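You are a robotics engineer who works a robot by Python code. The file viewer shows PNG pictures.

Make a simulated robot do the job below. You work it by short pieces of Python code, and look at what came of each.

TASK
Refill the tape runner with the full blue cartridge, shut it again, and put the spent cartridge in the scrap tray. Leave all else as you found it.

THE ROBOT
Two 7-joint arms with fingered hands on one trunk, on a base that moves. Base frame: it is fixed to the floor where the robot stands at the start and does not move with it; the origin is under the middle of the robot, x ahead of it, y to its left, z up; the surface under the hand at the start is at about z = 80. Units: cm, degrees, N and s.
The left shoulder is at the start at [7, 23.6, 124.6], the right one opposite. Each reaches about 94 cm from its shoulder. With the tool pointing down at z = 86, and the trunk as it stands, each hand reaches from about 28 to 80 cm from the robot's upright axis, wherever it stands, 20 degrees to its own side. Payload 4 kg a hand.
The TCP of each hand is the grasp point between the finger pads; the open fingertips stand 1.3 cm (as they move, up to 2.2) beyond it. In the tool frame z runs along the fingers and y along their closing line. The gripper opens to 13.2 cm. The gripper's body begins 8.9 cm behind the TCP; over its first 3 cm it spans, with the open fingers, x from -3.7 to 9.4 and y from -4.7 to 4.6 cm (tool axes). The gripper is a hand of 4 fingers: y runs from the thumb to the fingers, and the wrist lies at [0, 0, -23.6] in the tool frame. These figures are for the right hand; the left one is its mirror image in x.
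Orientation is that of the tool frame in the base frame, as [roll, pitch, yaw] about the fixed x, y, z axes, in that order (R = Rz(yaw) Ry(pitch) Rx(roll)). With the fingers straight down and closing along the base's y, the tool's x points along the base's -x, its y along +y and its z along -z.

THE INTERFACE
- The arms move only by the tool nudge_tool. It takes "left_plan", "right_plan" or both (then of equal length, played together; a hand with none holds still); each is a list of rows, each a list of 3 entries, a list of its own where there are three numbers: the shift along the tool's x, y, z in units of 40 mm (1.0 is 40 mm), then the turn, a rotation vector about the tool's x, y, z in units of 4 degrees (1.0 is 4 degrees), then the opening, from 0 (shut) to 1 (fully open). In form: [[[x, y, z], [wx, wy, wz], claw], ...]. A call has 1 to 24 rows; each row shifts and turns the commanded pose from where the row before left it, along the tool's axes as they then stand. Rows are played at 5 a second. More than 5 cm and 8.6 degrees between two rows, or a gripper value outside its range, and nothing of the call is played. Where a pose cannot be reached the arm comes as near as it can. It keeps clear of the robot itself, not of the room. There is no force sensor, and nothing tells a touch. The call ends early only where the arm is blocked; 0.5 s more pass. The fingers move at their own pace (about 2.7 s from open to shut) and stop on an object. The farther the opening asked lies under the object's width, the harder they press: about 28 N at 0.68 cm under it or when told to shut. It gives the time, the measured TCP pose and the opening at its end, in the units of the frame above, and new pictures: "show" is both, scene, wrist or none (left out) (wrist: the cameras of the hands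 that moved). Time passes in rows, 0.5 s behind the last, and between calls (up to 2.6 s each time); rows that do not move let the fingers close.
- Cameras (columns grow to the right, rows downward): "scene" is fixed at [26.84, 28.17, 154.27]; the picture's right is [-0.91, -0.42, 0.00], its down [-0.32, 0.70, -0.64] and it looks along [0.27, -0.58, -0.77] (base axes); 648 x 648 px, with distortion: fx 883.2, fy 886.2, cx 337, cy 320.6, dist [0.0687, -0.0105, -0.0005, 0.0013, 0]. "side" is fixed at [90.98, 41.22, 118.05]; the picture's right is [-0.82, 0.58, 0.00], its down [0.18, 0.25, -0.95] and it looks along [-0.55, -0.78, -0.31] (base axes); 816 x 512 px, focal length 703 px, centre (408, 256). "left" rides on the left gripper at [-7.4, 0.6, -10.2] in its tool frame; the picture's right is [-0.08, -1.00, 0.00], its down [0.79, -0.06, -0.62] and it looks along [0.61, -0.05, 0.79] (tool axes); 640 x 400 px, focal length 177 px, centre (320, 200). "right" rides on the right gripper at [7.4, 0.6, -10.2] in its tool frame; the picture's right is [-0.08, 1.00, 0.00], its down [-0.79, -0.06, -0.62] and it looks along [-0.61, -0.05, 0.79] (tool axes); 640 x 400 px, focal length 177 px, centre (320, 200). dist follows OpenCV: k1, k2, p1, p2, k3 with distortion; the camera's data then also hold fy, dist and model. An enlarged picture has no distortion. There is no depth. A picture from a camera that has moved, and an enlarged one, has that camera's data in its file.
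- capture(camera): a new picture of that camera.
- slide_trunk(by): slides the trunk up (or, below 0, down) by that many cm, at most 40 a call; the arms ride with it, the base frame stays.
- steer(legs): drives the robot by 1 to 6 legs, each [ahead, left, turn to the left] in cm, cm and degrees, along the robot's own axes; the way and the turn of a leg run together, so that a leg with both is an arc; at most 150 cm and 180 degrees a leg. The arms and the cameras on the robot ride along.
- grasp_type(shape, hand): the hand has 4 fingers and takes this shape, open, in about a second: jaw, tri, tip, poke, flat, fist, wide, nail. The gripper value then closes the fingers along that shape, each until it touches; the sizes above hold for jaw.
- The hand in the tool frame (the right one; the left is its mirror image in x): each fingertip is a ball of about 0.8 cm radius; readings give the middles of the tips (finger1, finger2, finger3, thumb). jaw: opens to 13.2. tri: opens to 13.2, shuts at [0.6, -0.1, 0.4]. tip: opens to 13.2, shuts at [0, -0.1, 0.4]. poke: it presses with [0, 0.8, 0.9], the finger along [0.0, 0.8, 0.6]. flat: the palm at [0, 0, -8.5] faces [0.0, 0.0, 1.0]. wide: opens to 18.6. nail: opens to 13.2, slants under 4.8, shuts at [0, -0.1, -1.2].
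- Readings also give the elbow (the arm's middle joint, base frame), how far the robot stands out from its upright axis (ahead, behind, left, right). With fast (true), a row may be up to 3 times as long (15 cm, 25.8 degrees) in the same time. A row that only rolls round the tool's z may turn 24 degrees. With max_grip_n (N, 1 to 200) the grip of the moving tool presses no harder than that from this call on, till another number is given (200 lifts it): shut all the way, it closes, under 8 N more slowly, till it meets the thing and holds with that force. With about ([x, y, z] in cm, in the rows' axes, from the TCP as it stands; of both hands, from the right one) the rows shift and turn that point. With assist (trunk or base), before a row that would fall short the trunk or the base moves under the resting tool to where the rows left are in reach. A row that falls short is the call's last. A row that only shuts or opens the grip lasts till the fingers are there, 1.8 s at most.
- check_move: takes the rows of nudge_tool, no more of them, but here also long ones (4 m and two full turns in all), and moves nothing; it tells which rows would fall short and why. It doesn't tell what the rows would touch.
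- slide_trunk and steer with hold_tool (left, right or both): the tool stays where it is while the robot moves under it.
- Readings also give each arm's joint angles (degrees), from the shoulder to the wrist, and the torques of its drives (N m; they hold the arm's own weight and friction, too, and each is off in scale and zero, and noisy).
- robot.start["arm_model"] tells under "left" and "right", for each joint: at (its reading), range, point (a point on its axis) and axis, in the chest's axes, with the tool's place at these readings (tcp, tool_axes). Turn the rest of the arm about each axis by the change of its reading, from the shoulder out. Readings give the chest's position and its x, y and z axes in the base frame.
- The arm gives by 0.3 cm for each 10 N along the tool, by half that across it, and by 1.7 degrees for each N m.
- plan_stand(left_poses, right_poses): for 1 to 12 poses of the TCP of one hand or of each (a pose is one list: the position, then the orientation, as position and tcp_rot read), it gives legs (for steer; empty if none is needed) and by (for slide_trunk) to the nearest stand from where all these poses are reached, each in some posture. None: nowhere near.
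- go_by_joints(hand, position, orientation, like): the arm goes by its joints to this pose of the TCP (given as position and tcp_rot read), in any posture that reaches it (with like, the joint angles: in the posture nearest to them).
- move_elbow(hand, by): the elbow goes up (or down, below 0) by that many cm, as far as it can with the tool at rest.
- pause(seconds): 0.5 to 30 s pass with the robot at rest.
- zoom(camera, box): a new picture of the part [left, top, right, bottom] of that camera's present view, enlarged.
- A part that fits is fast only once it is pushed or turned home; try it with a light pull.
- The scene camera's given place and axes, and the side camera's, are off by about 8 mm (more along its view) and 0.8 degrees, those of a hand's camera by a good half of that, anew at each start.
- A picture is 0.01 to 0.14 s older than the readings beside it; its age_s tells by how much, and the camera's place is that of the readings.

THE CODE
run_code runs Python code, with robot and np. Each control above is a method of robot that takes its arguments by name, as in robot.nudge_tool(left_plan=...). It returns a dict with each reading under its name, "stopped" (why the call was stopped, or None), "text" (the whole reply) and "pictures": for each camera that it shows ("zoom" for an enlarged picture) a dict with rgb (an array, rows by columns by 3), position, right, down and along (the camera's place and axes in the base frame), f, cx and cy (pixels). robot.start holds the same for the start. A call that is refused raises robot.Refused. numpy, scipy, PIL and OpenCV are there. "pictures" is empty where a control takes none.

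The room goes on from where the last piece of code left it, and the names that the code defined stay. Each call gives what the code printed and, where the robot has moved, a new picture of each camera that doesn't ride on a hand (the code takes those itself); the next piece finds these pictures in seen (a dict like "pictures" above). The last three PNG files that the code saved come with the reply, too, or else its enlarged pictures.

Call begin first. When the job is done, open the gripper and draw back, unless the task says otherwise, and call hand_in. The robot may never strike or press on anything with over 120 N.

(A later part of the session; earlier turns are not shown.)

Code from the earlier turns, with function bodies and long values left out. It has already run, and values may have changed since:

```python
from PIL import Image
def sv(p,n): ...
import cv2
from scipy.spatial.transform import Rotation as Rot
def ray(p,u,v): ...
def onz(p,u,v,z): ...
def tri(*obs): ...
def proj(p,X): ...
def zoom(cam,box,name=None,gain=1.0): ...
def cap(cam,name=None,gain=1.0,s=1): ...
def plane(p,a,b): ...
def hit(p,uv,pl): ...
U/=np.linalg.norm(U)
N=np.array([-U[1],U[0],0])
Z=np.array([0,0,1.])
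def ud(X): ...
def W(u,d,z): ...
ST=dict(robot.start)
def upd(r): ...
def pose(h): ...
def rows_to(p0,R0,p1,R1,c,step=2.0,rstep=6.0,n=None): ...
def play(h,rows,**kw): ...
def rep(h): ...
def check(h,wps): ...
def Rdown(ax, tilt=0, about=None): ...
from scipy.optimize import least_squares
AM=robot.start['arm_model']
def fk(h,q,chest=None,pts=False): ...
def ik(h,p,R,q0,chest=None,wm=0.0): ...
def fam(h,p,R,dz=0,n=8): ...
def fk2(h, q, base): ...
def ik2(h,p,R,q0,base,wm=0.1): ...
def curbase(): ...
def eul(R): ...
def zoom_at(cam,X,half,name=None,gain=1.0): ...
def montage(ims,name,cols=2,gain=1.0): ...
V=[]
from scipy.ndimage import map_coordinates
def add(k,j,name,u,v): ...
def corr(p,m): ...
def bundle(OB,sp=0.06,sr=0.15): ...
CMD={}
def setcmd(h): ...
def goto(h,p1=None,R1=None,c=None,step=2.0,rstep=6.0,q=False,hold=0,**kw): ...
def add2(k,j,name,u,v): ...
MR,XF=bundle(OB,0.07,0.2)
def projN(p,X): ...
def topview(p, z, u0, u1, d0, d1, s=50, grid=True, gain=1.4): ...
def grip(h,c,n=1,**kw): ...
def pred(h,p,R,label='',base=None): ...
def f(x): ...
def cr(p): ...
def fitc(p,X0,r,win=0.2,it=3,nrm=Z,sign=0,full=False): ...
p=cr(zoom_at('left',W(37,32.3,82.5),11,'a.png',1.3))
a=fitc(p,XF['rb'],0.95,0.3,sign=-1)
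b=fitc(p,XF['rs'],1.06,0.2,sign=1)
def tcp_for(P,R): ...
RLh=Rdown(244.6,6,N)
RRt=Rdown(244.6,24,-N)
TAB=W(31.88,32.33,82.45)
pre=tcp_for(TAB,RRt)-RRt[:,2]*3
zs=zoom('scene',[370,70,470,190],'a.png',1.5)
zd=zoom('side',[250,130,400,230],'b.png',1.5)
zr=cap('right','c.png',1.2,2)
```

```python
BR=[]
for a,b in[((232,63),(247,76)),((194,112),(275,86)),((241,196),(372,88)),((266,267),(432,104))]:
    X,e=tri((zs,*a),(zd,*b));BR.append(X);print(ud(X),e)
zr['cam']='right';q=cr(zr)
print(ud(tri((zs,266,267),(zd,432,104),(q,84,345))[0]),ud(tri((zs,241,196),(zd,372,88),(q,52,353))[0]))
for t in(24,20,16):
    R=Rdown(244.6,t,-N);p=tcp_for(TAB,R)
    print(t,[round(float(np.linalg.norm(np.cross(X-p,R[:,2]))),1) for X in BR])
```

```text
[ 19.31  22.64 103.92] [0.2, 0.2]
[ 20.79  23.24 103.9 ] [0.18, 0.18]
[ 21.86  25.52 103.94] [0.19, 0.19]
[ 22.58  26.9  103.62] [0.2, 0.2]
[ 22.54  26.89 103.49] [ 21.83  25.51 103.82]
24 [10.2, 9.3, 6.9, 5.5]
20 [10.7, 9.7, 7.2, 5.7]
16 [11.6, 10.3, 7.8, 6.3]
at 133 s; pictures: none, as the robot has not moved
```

```python
goto('left',tcp_for(W(37.6,32.27,81.9),RLh),c=0.5,step=1,q=True)
grip('left',0.0,4,max_grip_n=10)
p0,R0=CMD['left']
goto('left',p0+[0,0,0.5],step=0.25,q=True)
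Rz=Rot.from_euler('z',-7,degrees=True).as_matrix()
goto('left',p0+[0,0,0.5]+2.0*N,Rz@R0,step=0.5,rstep=2,q=True)
goto('left',p0+[0,0,-0.1]+2.0*N,step=0.15,hold=1)
grip('left',0.5,3)
goto('left',CMD['left'][0]+[0,0,3.5],hold=1)
p=cr(zoom_at('left',W(37,34.3,82.5),11,'a.png',1.3))
a=fitc(p,W(35.5,34.55,82.48),0.95,0.4,sign=-1);b=fitc(p,W(40.8,33.75,82.44),1.06,0.3,sign=1);print(ud(a[0]),a[1:],ud(b[0]),b[1:])
Image.fromarray(topview(p,82.6,30,47,30,39,60)).save('b.png')
```

```text
left c 0.000 w 4.5 [[-2.34, 8.84, -0.06], [0.01, 2.97, 0.46], [2.29, 8.6, -0.01], [-0.03, -3.15, 0.44]]
left t 139.3 pos [ 48.32 -18.25  82.35] ud [37.7  34.19 82.35] rot [ 180.    -6.  -122.3] w 4.53 q [  86.5   -5.  -118.    78.3  -56.2    3.2  -13. ] elbow ud [ 65.34  40.26 126.86]
    err [ 0.05 -0.16  0.09] 0.2 deg
left c 0.500 w 6.55 [[-2.26, 10.17, -1.25], [0.01, 4.01, 0.44], [2.27, 9.94, -0.94], [0.08, -4.35, 0.37]]
left t 142.0 pos [ 48.45 -18.15  85.68] ud [37.84 34.11 85.68] rot [ 180.    -6.  -122.3] w 6.55 q [  89.8   -3.6 -115.4   81.8  -58.8    4.3  -11.3] elbow ud [ 66.25  40.   128.78]
    err [ 0.19 -0.24 -0.08] 0.2 deg
[35.53 34.71 82.48] (np.float64(0.9243964796456308), 0.9777777777777777) [40.67 34.   82.44] (np.float64(1.0379488802413568), 1.0)
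at 142 s; pictures: scene, side, a.png, b.png
```

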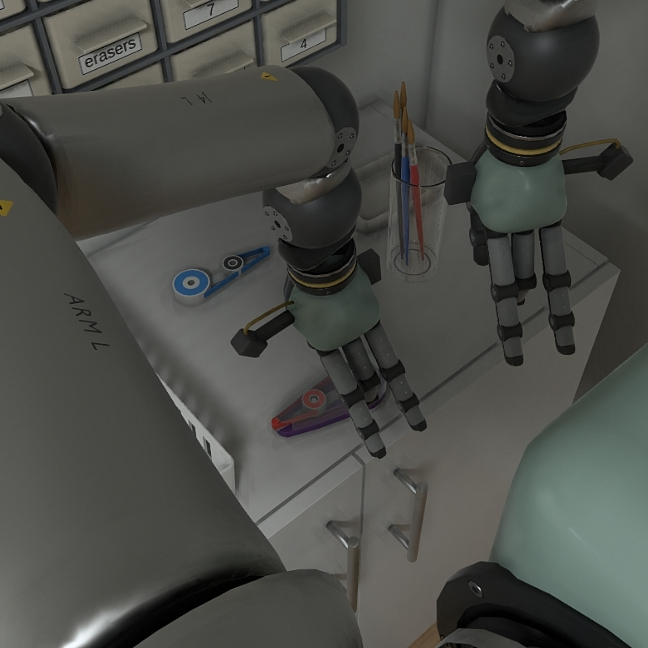

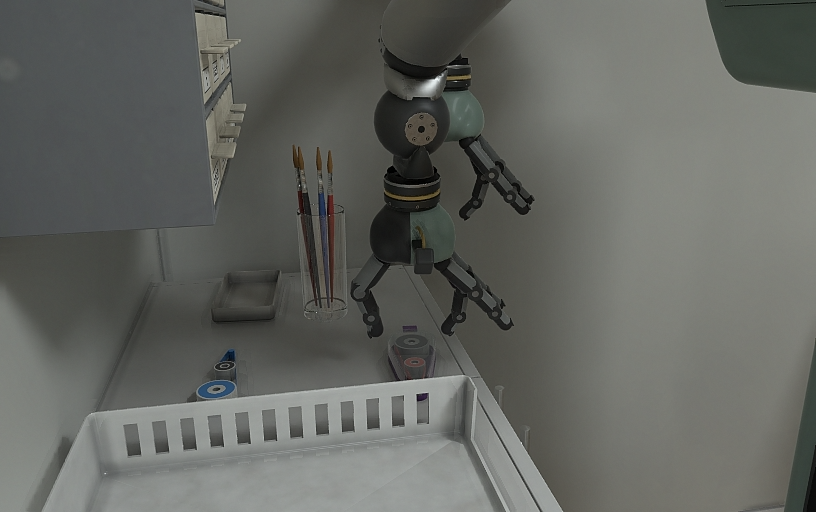

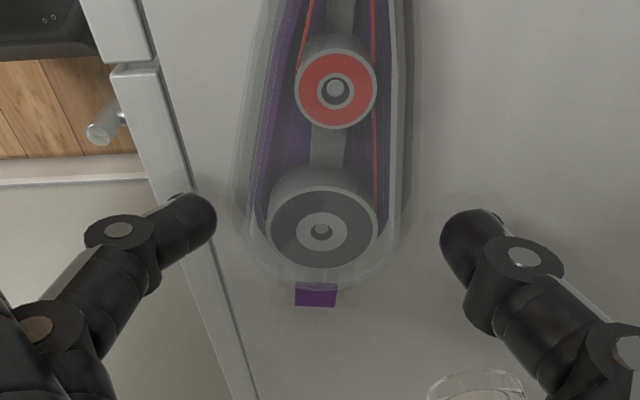

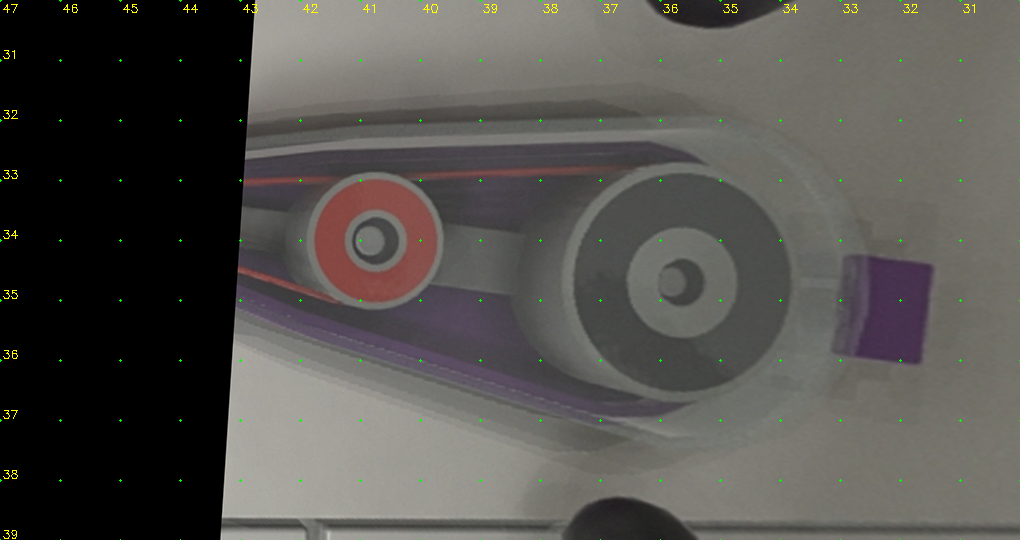

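```python
def hv(a): return np.array([np.cos(np.radians(a)),np.sin(np.radians(a)),0])
HD=58.3;A_=hv(HD);B_=hv(HD+90);C0_=W(35.35,34.73,0)
RLh=Rdown(HD+180,7,B_);RRt=Rdown(HD+180,24,-B_)
goto('left',tcp_for(C0_+4.0*A_+84*Z,RLh),RLh,c=0.47,q=True)
goto('left',tcp_for(C0_+4.0*A_+0.1*B_+81.4*Z,RLh),step=0.8,hold=1)
TAB=C0_-3.6*A_+82.45*Z
pre=tcp_for(TAB,RRt)-RRt[:,2]*2.5
print([round(float(np.linalg.norm(np.cross(X-pre,RRt[:,2]))),1) for X in BR]);pred('right',pre,RRt);pred('right',W(29,40,90),RRt)
goto('right',W(29,39,90),RRt,step=1.5,rstep=4)
goto('right',pre,RRt,step=1,hold=1)
p=cr(zoom_at('right',TAB+A_*2,8,'a.png',1.4))
a=fitc(p,C0_+82.48*Z,0.95,0.4,sign=-1);b=fitc(p,C0_+5.35*A_+82.44*Z,1.06,0.3,sign=1);print(ud(a[0]),a[1:],ud(b[0]),b[1:])
Image.fromarray(topview(p,82.65,29,44,30,39,60)).save('b.png')
```

```text
left t 144.0 pos [ 49.07 -16.52  81.83] ud [39.58 34.21 81.83] rot [-180.    -6.9 -121.7] w 6.18 q [  87.2   -1.8 -119.5   81.9  -53.5    2.4  -12.5] elbow ud [ 67.74  40.   127.02]
    err [ 0.19 -0.16 -0.03] 0.1 deg
[14.2, 13.4, 11.0, 9.6]
 right [ 68.  56. -92. 110. -54.  -5. -36.] err 0.00 m 30 elbow [ -3.  54. 122.] j5 [ 18.  37. 114.] wrist [ 21.  37. 107.]
 right [ 73.  65. -93. 123. -57.  -4. -30.] err 0.00 m 21 elbow [ -6.  58. 125.] j5 [ 16.  41. 119.] wrist [ 19.  41. 112.]
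STOPPED stopped in row 8 (right hand): the arm was blocked; the commanded pose is now the measured one
time: 147.4
left_position: [49.27, -16.1, 81.87]
left_tcp_rot: [-179.9, -7.2, -121.5]
left_gripper_width: 6.18
left_shape: tip
left_fingertips: [[-2.32, 10.41, -1.19], [0.01, 3.94, 0.51], [2.29, 9.99, -1.04], [0.03, -4.01, 0.37]]
left_joint angles: [87.3, -1.8, -119.5, 81.6, -53.7, 2.9, -12.7]
left_joint torques: [20.51, -1.57, 4.71, -2.6, 0.45, 0.25, -0.23]
left_elbow: [55.11, 11.39, 126.67]
right_position: [40.12, -22.57, 90.82]
right_tcp_rot: [179.1, 19.8, -123.9]
right_gripper_width: 3.38
right_shape: tip
right_fingertips: [[2.4, 10.0, -1.05], [0.01, 2.49, 0.48], [-2.33, 10.0, -1.03], [0.03, -2.77, 0.44]]
right_joint angles: [99.8, 56.9, -122.7, 124.9, -47.7, -2.6, -17.7]
right_joint torques: [13.62, -1.52, 7.45, 1.13, 0.42, 0.18, 0.08]
right_elbow: [14.06, -47.94, 132.05]
right joints allow a turn about the tool's z of: [190.0, -160.0]
trunk travel left (down, up): [-77.9, 16.1]
robot x, y, heading: [9.33, 10.18, -23.9]
stands out: [55.1, 28.8, 30.6, 58.7]
chest position: [9.48, 10.56, 129.89]
chest axes: [[0.9128, -0.4084, -0.0019], [0.4084, 0.9128, -0.0026], [0.0028, 0.0016, 1.0]]
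stopped in row 8 (right hand): the arm was blocked; the commanded pose is now the measured one
right t 147.4 pos [ 40.12 -22.57  90.82] ud [30.41 39.92 90.82] rot [ 179.1   19.8 -123.9] w 3.38 q [  99.8   56.9 -122.7  124.9  -47.7   -2.6  -17.7] elbow ud [ -3.37  53.39 132.05]
    err [1.41 0.92 0.82] 4.7 deg
right t 149.4 pos [ 43.79 -24.61  85.36] ud [30.04 35.74 85.36] rot [ 179.9   23.8 -122.4] w 3.38 q [  89.8   53.2 -122.4  111.4  -38.2   -0.4  -29.1] elbow ud [ -2.22  51.74 128.72]
    err [-0.56  0.29  0.21] 0.7 deg
[35.22 34.65 82.48] (np.float64(0.9426105412034089), 0.9111111111111111) [40.54 33.92 82.44] (np.float64(1.0401045587103814), 0.5222222222222223)
at 149 s; pictures: scene, side, a.png, b.png
```

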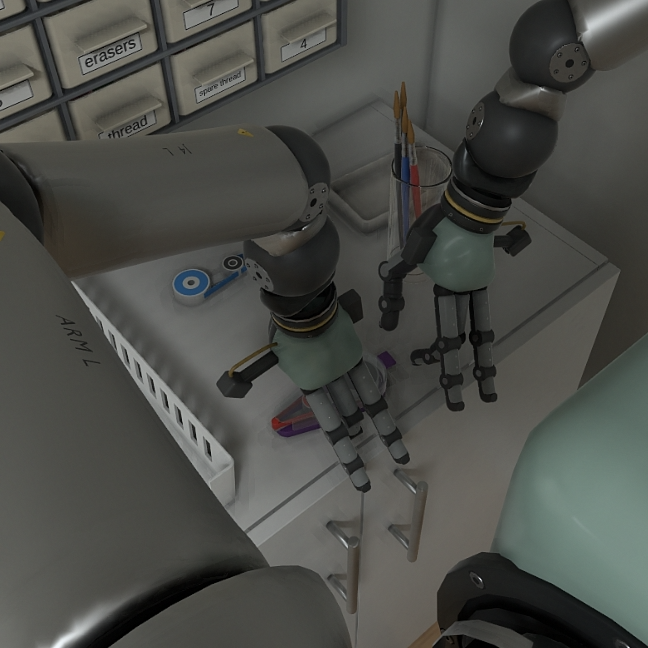

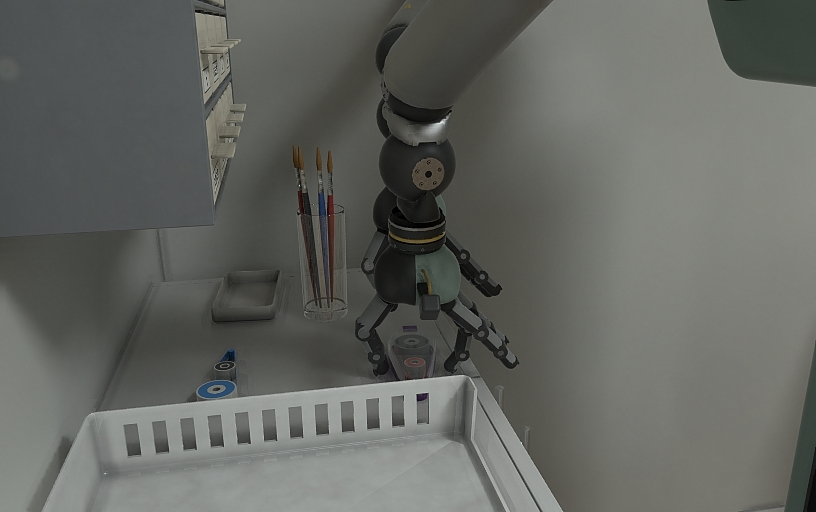

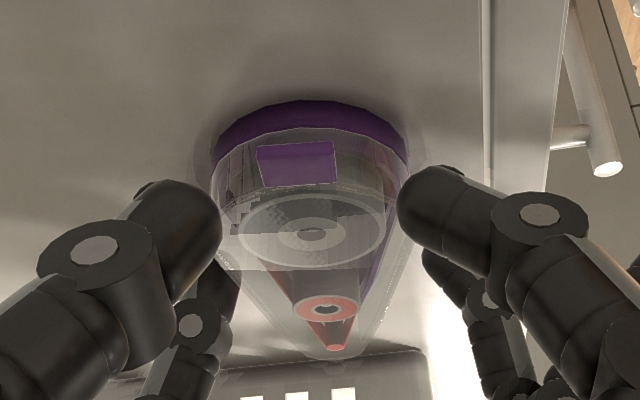

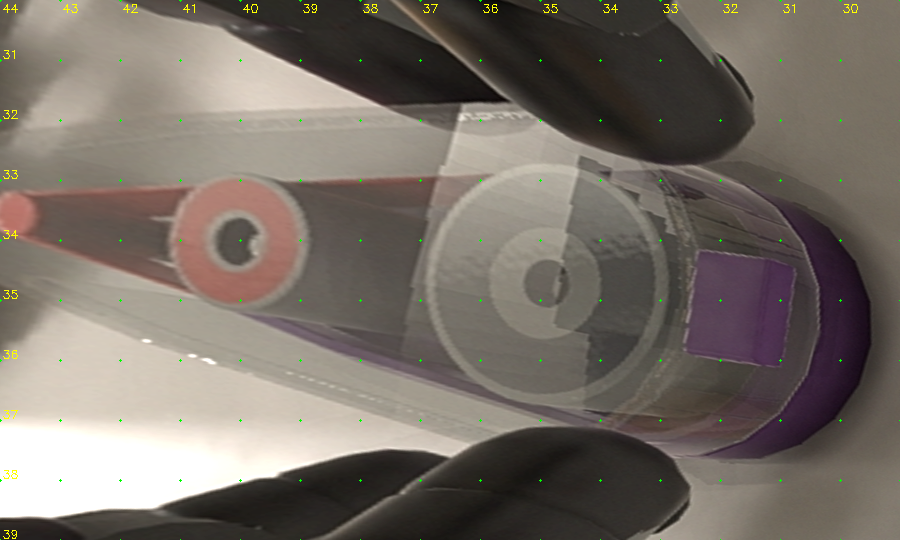

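```python
def elbow_circle(h,p,R,base=None,zs=(120,125,130,135,140)):
    base=base or curbase();rg=np.array(AM[h]['range'])
    for z in zs:
        def f(q):
            pp,RR,P=fk2(h,q,base);return np.r_[pp-p,(RR-R).ravel()*20,(P[3][2]-z)*0.2]
        s=least_squares(f,np.clip(ST[h+'_joint angles'],rg[:,0]+.1,rg[:,1]-.1),bounds=(rg[:,0],rg[:,1]),max_nfev=80)
        print('  ',np.round(s.x),'err %.2f'%np.linalg.norm(s.fun[:12]),ud(fk2(h,s.x,base)[2][3]))
print(ud(fk2('right',ST['right_joint angles'],curbase())[2][3]),ud(ST['right_elbow']))
elbow_circle('right',tcp_for(TAB,RRt),RRt,zs=(110,115,120,125,130,135))
b=W(52,84,0);print('base +4');elbow_circle('right',tcp_for(TAB,RRt),RRt,(b[0],b[1],-24,130),zs=(125,130,135))
pred('left',*CMD['left'],base=(b[0],b[1],-24,130))
```

```text
[ -2.09  51.6  129.42] [ -2.22  51.74 128.72]
   [ 32.  45. -44. 102. -76. -20. -49.] err 0.00 [  1.2   58.82 110.  ]
   [ 45.  51. -65. 104. -65. -13. -44.] err 0.00 [ -1.06  56.54 115.  ]
   [ 61.  53. -88. 105. -53.  -7. -39.] err 0.00 [ -1.85  54.06 120.  ]
   [  78.   52. -111.  107.  -41.   -3.  -33.] err 0.00 [ -1.26  51.41 125.  ]
   [  92.   46. -133.  108.  -28.    1.  -26.] err 0.00 [  0.89  48.55 130.  ]
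   [ 100.   39. -147.  108.  -17.    3.  -21.] err 0.05 [  3.8   46.31 133.62]
base +4
   [  79.   54. -111.  102.  -44.    3.  -38.] err 0.00 [  1.8   55.09 125.  ]
   [  95.   49. -134.  103.  -29.    7.  -31.] err 0.00 [  3.74  52.42 130.  ]
   [ 102.   43. -147.  104.  -19.    9.  -25.] err 0.06 [  6.03  50.51 133.15]
 left [  79.   -8. -108.   64.  -64.    0.  -24.] err 0.00 m 15 elbow [ 68.  44. 123.] j5 [ 43.  34. 113.] wrist [ 42.  34. 105.]
at 149 s; pictures: none, as the robot has not moved
```

```python
_goto=goto
def goto(h,p1=None,R1=None,*a,guard=True,**kw):
    if h=='right' and guard:
        p0,R0=CMD[h];pp=p0 if p1 is None else np.array(p1,float);RR=R0 if R1 is None else R1
        if np.linalg.norm(pp-p0)>2 or not np.allclose(RR,R0,atol=0.05):
            q,e,m=ik2(h,pp,RR,ST[h+'_joint angles'],curbase());eu=ud(fk2(h,q,curbase())[2][3])[0]
            if eu<-1.0: raise RuntimeError('elbow guard %.1f'%eu)
    r=_goto(h,p1,R1,*a,**kw)
    if r.get('stopped'): raise RuntimeError('blocked')
    return r
def shift_base(u,d,hold='both'):
    b=W(u,d,0);x,y,hd=ST['robot x, y, heading'];c,s=np.cos(np.radians(hd)),np.sin(np.radians(hd));dx,dy=b[0]-x,b[1]-y
    upd(robot.steer(legs=[[float(c*dx+s*dy),float(-s*dx+c*dy),0]],hold_tool=hold));print('base',ud(ST['robot x, y, heading']));rep('right');rep('left')
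    setcmd('right');setcmd('left')
setcmd('left')
goto('left',CMD['left'][0]+[0,0,3.5],q=True)
goto('right',CMD['right'][0]+[0,0,1.0]+0.5*U,q=True)
shift_base(52.5,83)
```

```text
right t 151.5 pos [ 44.07 -24.16  86.41] ud [30.57 35.67 86.41] rot [ 180.    23.7 -122.4] w 3.38 q [  90.7   53.2 -121.8  112.6  -39.3   -0.6  -27.7] elbow ud [ -1.79  51.78 129.6 ]
    err [-0.53  0.21  0.26] 0.8 deg
base [ 52.74  83.07 -24.3 ]
right t 153.2 pos [ 44.11 -24.21  86.4 ] ud [30.54 35.61 86.4 ] rot [ 179.9   23.8 -122.4] w 3.38 q [  94.    57.  -124.8  108.7  -39.4    5.4  -33.3] elbow ud [  1.53  55.32 129.95]
left t 153.2 pos [ 49.05 -16.34  85.25] ud [39.74 34.3  85.25] rot [-179.9   -6.9 -121.6] w 6.18 q [  89.    -8.3 -116.7   73.9  -57.2    7.5  -12.8] elbow ud [ 68.44  42.29 128.45]
at 153 s; pictures: scene, side
```

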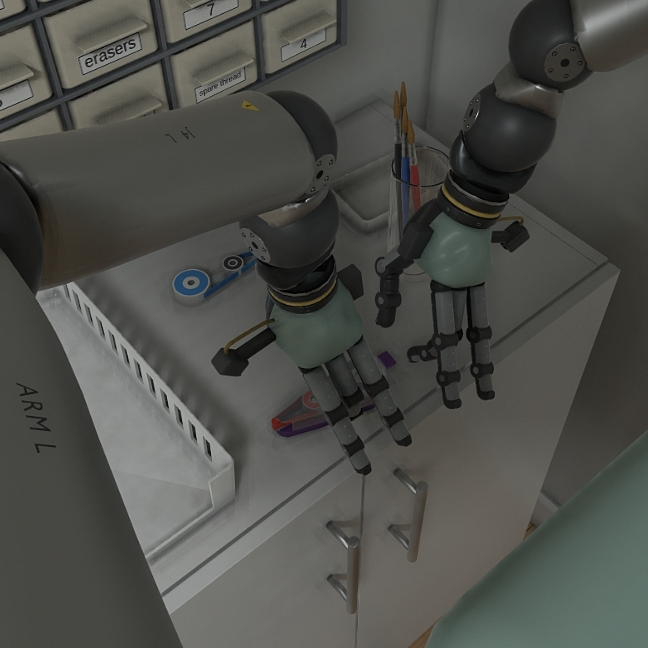

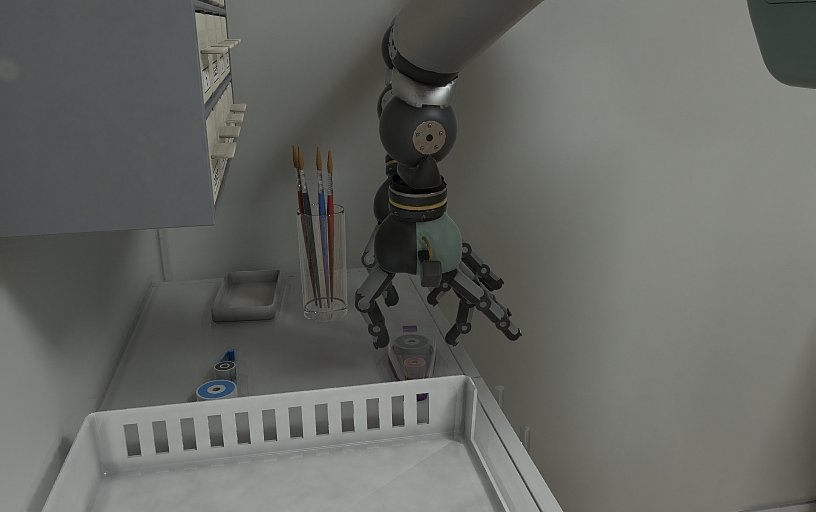

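```python
C0_=W(35.28,34.68,0)
TAB=W(31.76,35.14,82.45)
goto('left',tcp_for(C0_+4.0*A_+81.3*Z,RLh),RLh,step=0.8,hold=1)
goto('right',tcp_for(TAB,RRt)-RRt[:,2]*1.5,RRt,step=0.8,q=True)
goto('right',tcp_for(TAB,RRt),RRt,step=0.5,hold=1)
def tips(h):
    p,R=pose(h);return np.array([ud(p+R@np.array(t)) for t in ST[h+'_fingertips']])
print(tips('right'));print(tips('left'))
p=cr(zoom_at('right',TAB+A_*1,6,'a.png',1.4))
z=zoom_at('side',W(36,34.5,83),7,'b.png',1.6)
z=zoom_at('left',W(37,34.5,82),10,'c.png',1.4)
```

```text
left t 154.7 pos [ 49.   -16.76  81.81] ud [39.33 34.18 81.81] rot [-179.9   -7.  -121.6] w 6.18 q [  85.1  -10.5 -119.1   68.8  -54.9    6.9  -15. ] elbow ud [ 67.01  43.01 126.08]
    err [ 0.02 -0.04  0.05] 0.1 deg
right t 156.8 pos [ 44.88 -23.42  82.94] ud [31.57 35.23 82.94] rot [ 179.9   23.9 -122. ] w 3.38 q [  88.9   53.3 -124.6  104.5  -35.8    4.4  -34.6] elbow ud [  2.79  53.8  128.23]
    err [-0.01 -0.02  0.07] 0.3 deg
[[30.36 45.49 82.94]
 [32.1  37.67 82.5 ]
 [34.65 44.89 84.84]
 [31.34 32.46 82.52]]
[[43.14 44.18 82.7 ]
 [39.79 38.09 81.31]
 [38.53 44.37 83.11]
 [38.74 30.21 81.46]]
at 157 s; pictures: scene, side, a.png, b.png, c.png
```

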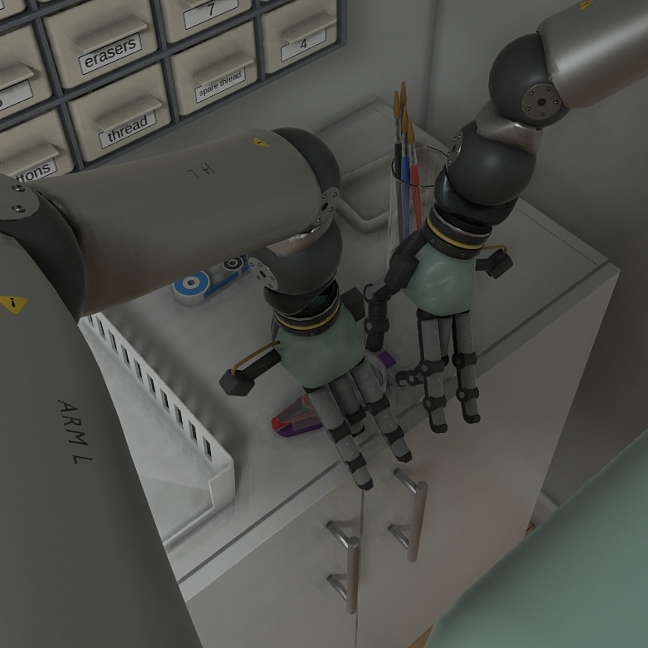

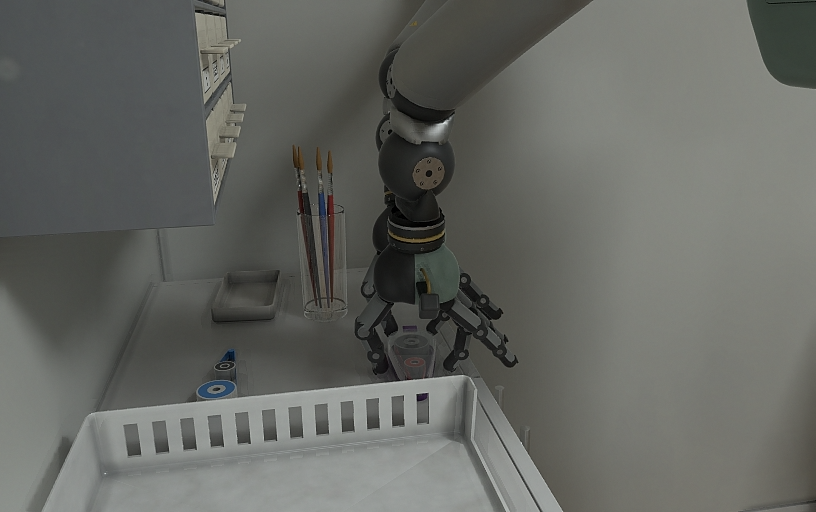

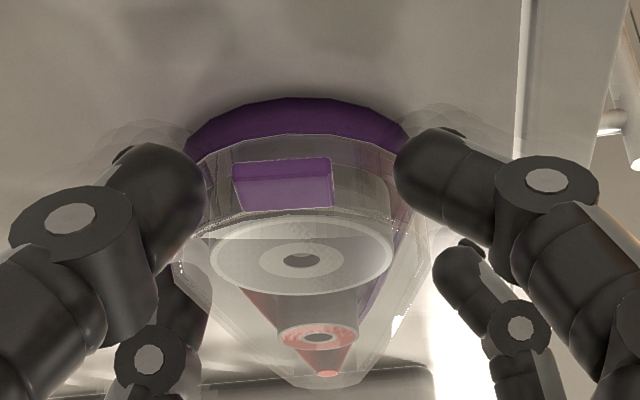

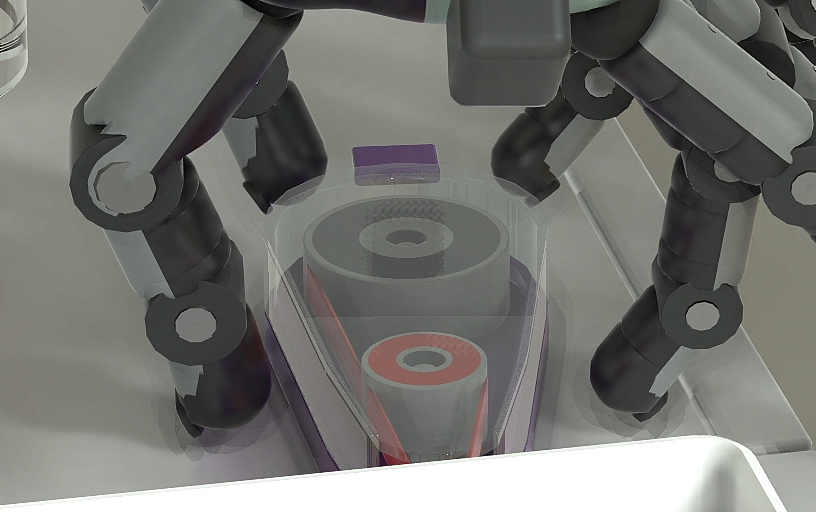

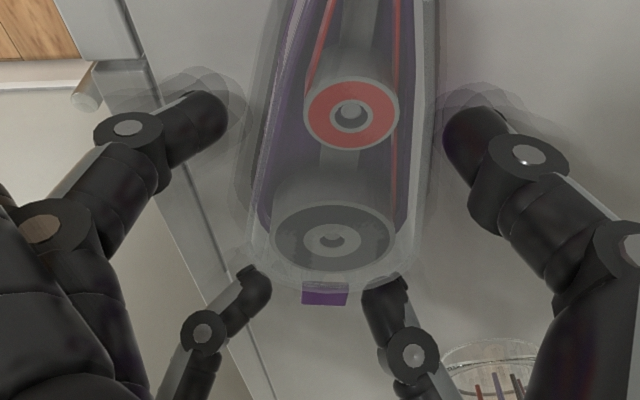

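```python
goto('right',CMD['right'][0]-0.3*B_,step=0.15,q=True)
goto('left',CMD['left'][0]-0.28*B_-0.2*Z,step=0.15,hold=1)
grip('right',0.0,4,max_grip_n=22)
z0=zoom_at('side',W(36,34.5,83),7)
a0=zoom_at('right',TAB+A_*1,6)
RT0=CMD['right'][0].copy()
goto('right',RT0+1.0*Z+0.2*A_,step=0.2,hold=1)
z1=zoom_at('side',W(36,34.5,83),7)
a1=zoom_at('right',TAB+A_*1+Z,6)
montage([z0,z1],'a.png',1,1.6);montage([a0,a1],'b.png',1,1.4);print(ST['right_gripper_width'])
```

```text
left t 158.5 pos [ 49.04 -16.82  81.67] ud [39.29 34.11 81.67] rot [-179.9   -7.  -121.6] w 6.18 q [  84.9  -10.8 -119.3   67.9  -54.8    7.2  -15.4] elbow ud [ 67.17  42.79 125.88]
    err [0.02 0.17 0.11] 0.1 deg
right c 0.000 w 1.33 [[2.23, 8.49, 0.06], [-0.03, 1.34, 0.53], [-2.32, 8.47, 0.05], [0.01, -1.6, 0.28]]
right t 162.0 pos [ 45.18 -23.3   84.01] ud [31.8  35.   84.01] rot [ 179.9   23.8 -122. ] w 1.33 q [  90.    53.5 -124.   105.   -37.1    4.9  -34. ] elbow ud [  2.85  53.51 128.84]
    err [0.06 0.08 0.14] 0.3 deg
1.33
at 162 s; pictures: scene, side, a.png, b.png
```

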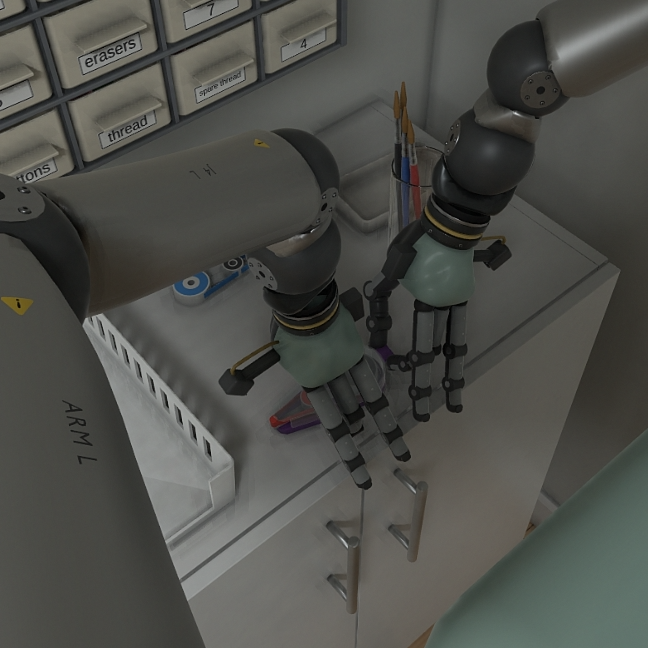

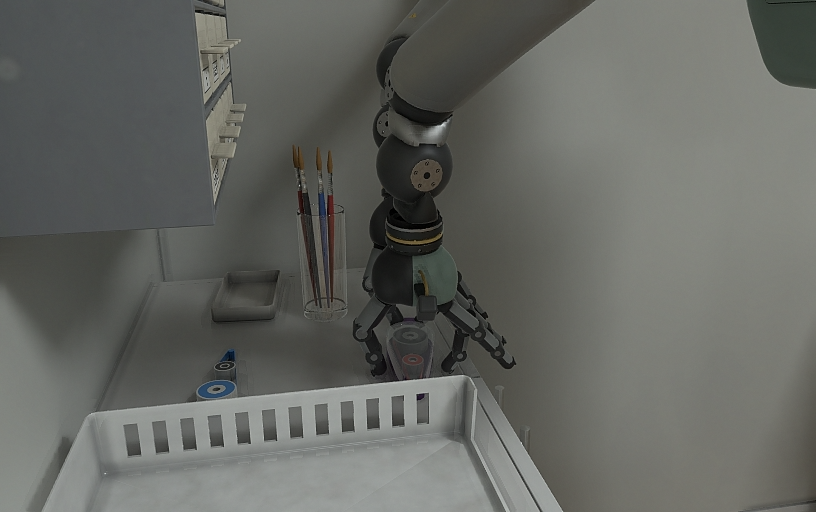

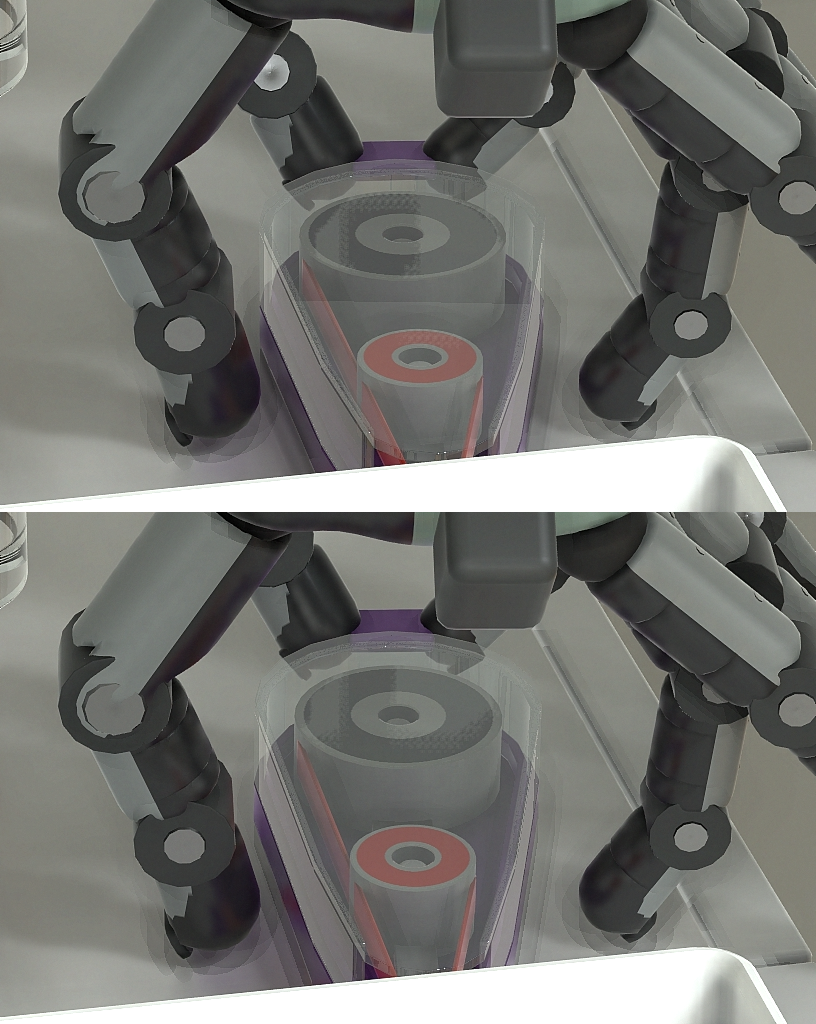

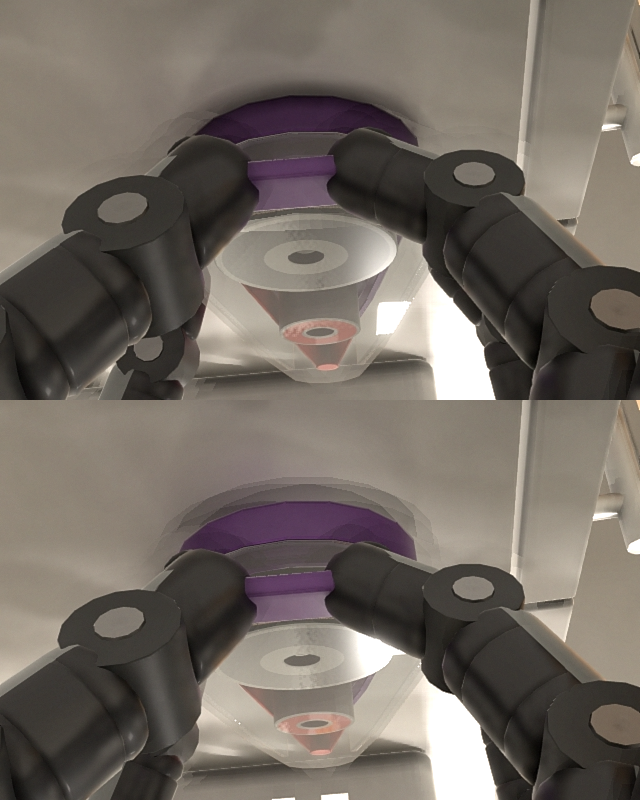

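```python
goto('right',RT0+1.9*Z+0.45*A_,step=0.2,hold=1)
goto('left',CMD['left'][0]-0.2*B_-0.2*Z,step=0.1,hold=1)
z0=zoom_at('side',W(36,34.5,83),7);l0=zoom_at('left',W(39,34,81.5),8)
grip('left',0.0,5,max_grip_n=28)
z1=zoom_at('side',W(36,34.5,83),7);l1=zoom_at('left',W(39,34,81.5),8)
montage([z0,z1],'a.png',1,1.6);montage([l0,l1],'b.png',1,1.6);print(tips('left'),ST['right_gripper_width'])
z=zoom('scene',[260,360,380,460],'c.png',1.7)
```

```text
right t 163.5 pos [ 45.22 -23.    84.69] ud [32.09 35.09 84.69] rot [ 179.9   23.8 -122. ] w 1.33 q [  90.9   53.8 -123.5  106.   -38.1    4.8  -33.2] elbow ud [  2.55  53.8  129.06]
    err [ 0.1   0.2  -0.08] 0.3 deg
left t 164.4 pos [ 49.38 -16.93  81.44] ud [39.33 33.76 81.44] rot [ 179.9   -7.  -121.7] w 6.28 q [  84.7  -11.1 -119.5   66.9  -54.8    7.7  -15.8] elbow ud [ 66.48  43.04 125.77]
    err [0.09 0.02 0.08] 0.1 deg
left c 0.000 w 4.16 [[-2.31, 10.08, -1.1], [-0.01, 2.93, 0.5], [2.36, 9.88, -0.97], [-0.04, -3.0, 0.33]]
[[43.03 43.43 82.17]
 [39.63 36.67 80.88]
 [38.4  43.85 82.61]
 [38.89 30.79 81.07]] 1.33
at 166 s; pictures: scene, side, a.png, b.png, c.png
```

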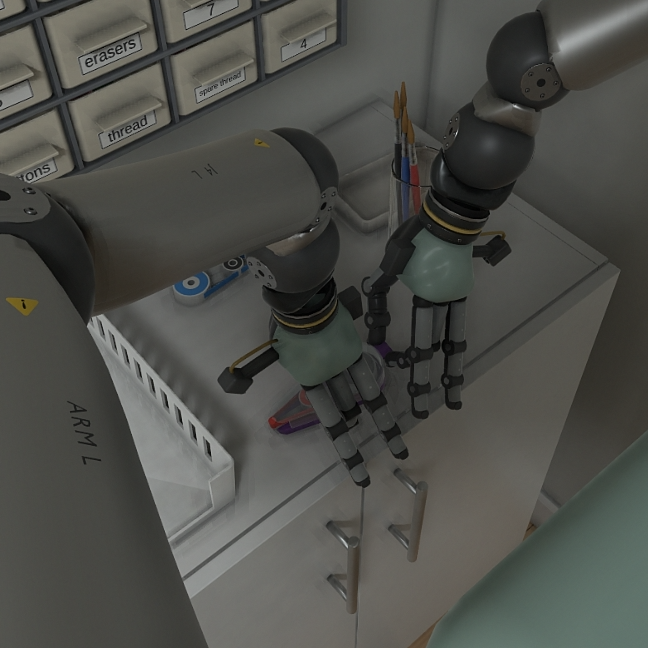

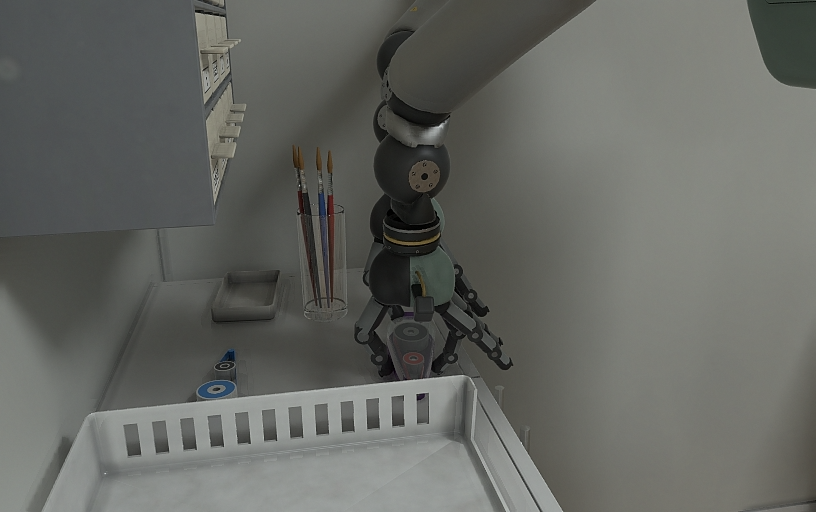

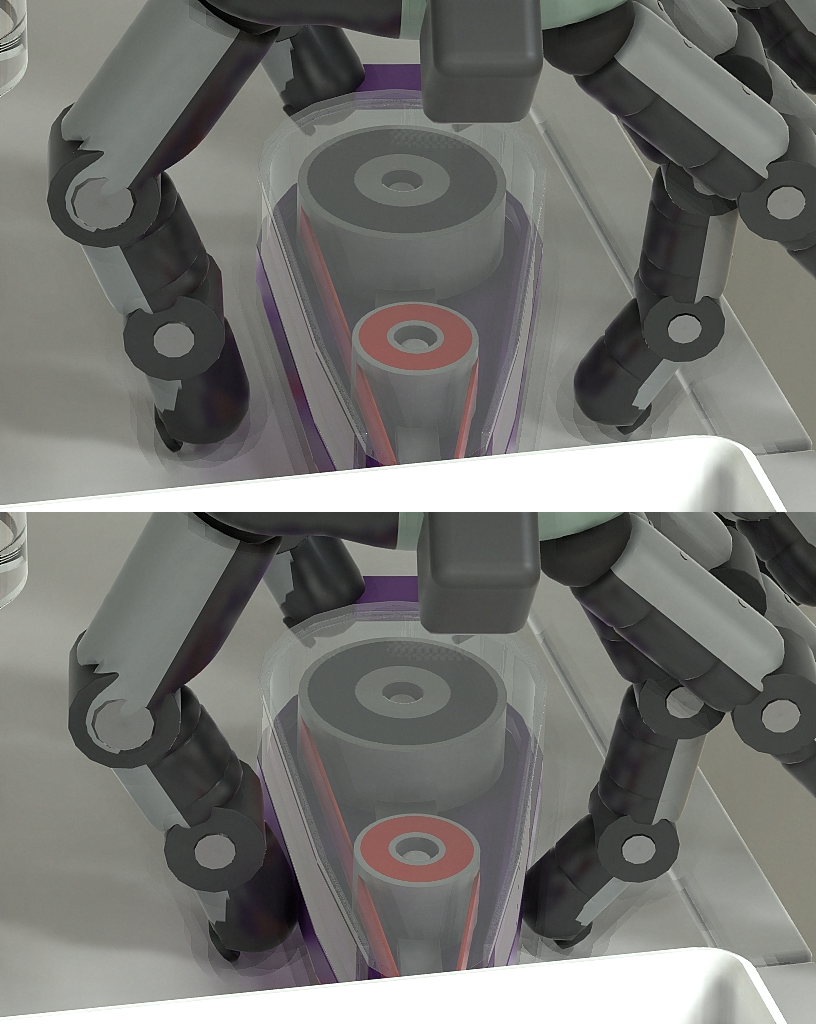

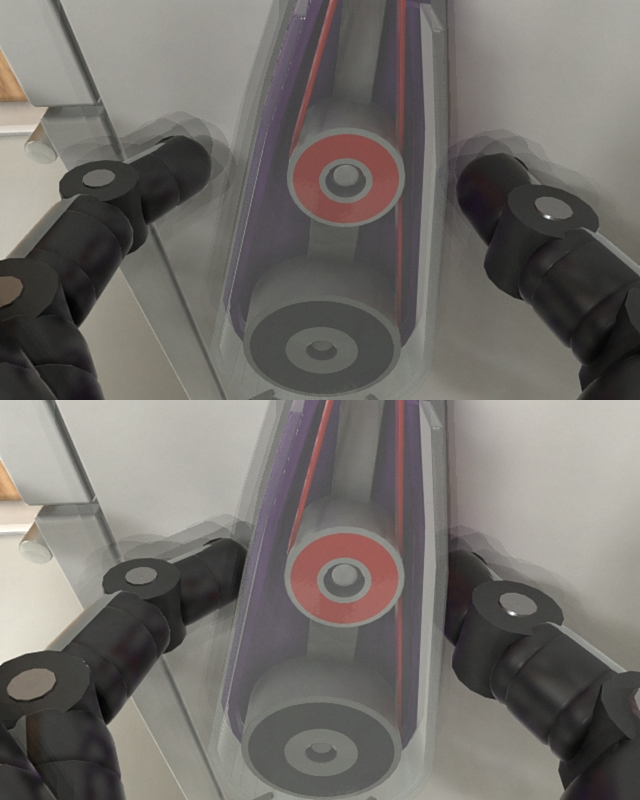

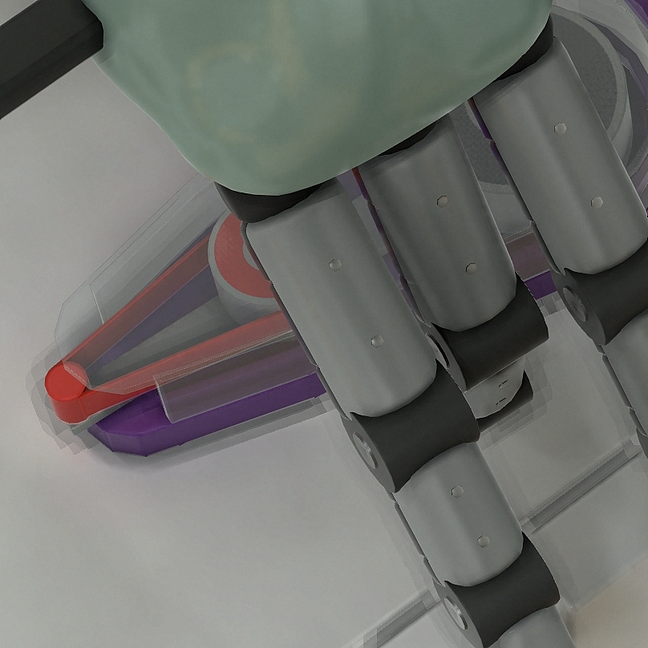

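```python
ims=[];ims2=[]
for k in range(3):
    goto('right',CMD['right'][0]+0.3*Z+0.07*A_,step=0.1,hold=1)
    ims.append(zoom_at('side',W(36,34.5,83),7));ims2.append(zoom_at('right',TAB+A_*1+2*Z,6));print(ST['left_gripper_width'],ST['left_position'],ST['right_joint torques'])
montage(ims,'a.png',1,1.6);montage(ims2,'b.png',1,1.4)
```

```text
right t 167.4 pos [ 45.33 -23.01  85.07] ud [32.13 34.98 85.07] rot [ 179.9   23.8 -122. ] w 1.32 q [  91.1   53.8 -123.3  106.2  -38.5    4.9  -33. ] elbow ud [  2.82  53.47 129.38]
    err [ 0.07  0.11 -0.  ] 0.3 deg
4.03 [49.36, -16.93, 81.39] [16.14, -0.69, 8.7, 0.0, 1.0, 0.2, 0.04]
right t 168.6 pos [ 45.32 -22.83  85.27] ud [32.29 35.07 85.27] rot [ 179.9   23.8 -122. ] w 1.34 q [  91.3   53.9 -123.2  106.6  -38.7    4.8  -32.8] elbow ud [  2.59  53.75 129.61]
    err [ 0.16  0.2  -0.1 ] 0.3 deg
4.08 [49.4, -16.9, 81.55] [16.18, -0.58, 8.89, 0.6, 1.08, 0.45, 0.03]
right t 170.0 pos [ 45.38 -22.94  85.76] ud [32.21 34.97 85.76] rot [ 179.9   23.8 -122. ] w 1.34 q [  91.8   54.  -122.9  106.9  -39.3    5.   -32.4] elbow ud [  2.74  53.85 129.46]
    err [0.02 0.11 0.09] 0.3 deg
4.08 [49.33, -16.81, 81.36] [15.52, 0.25, 7.88, 0.6, 0.48, 0.38, 0.04]
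at 170 s; pictures: scene, side, a.png, b.png
```

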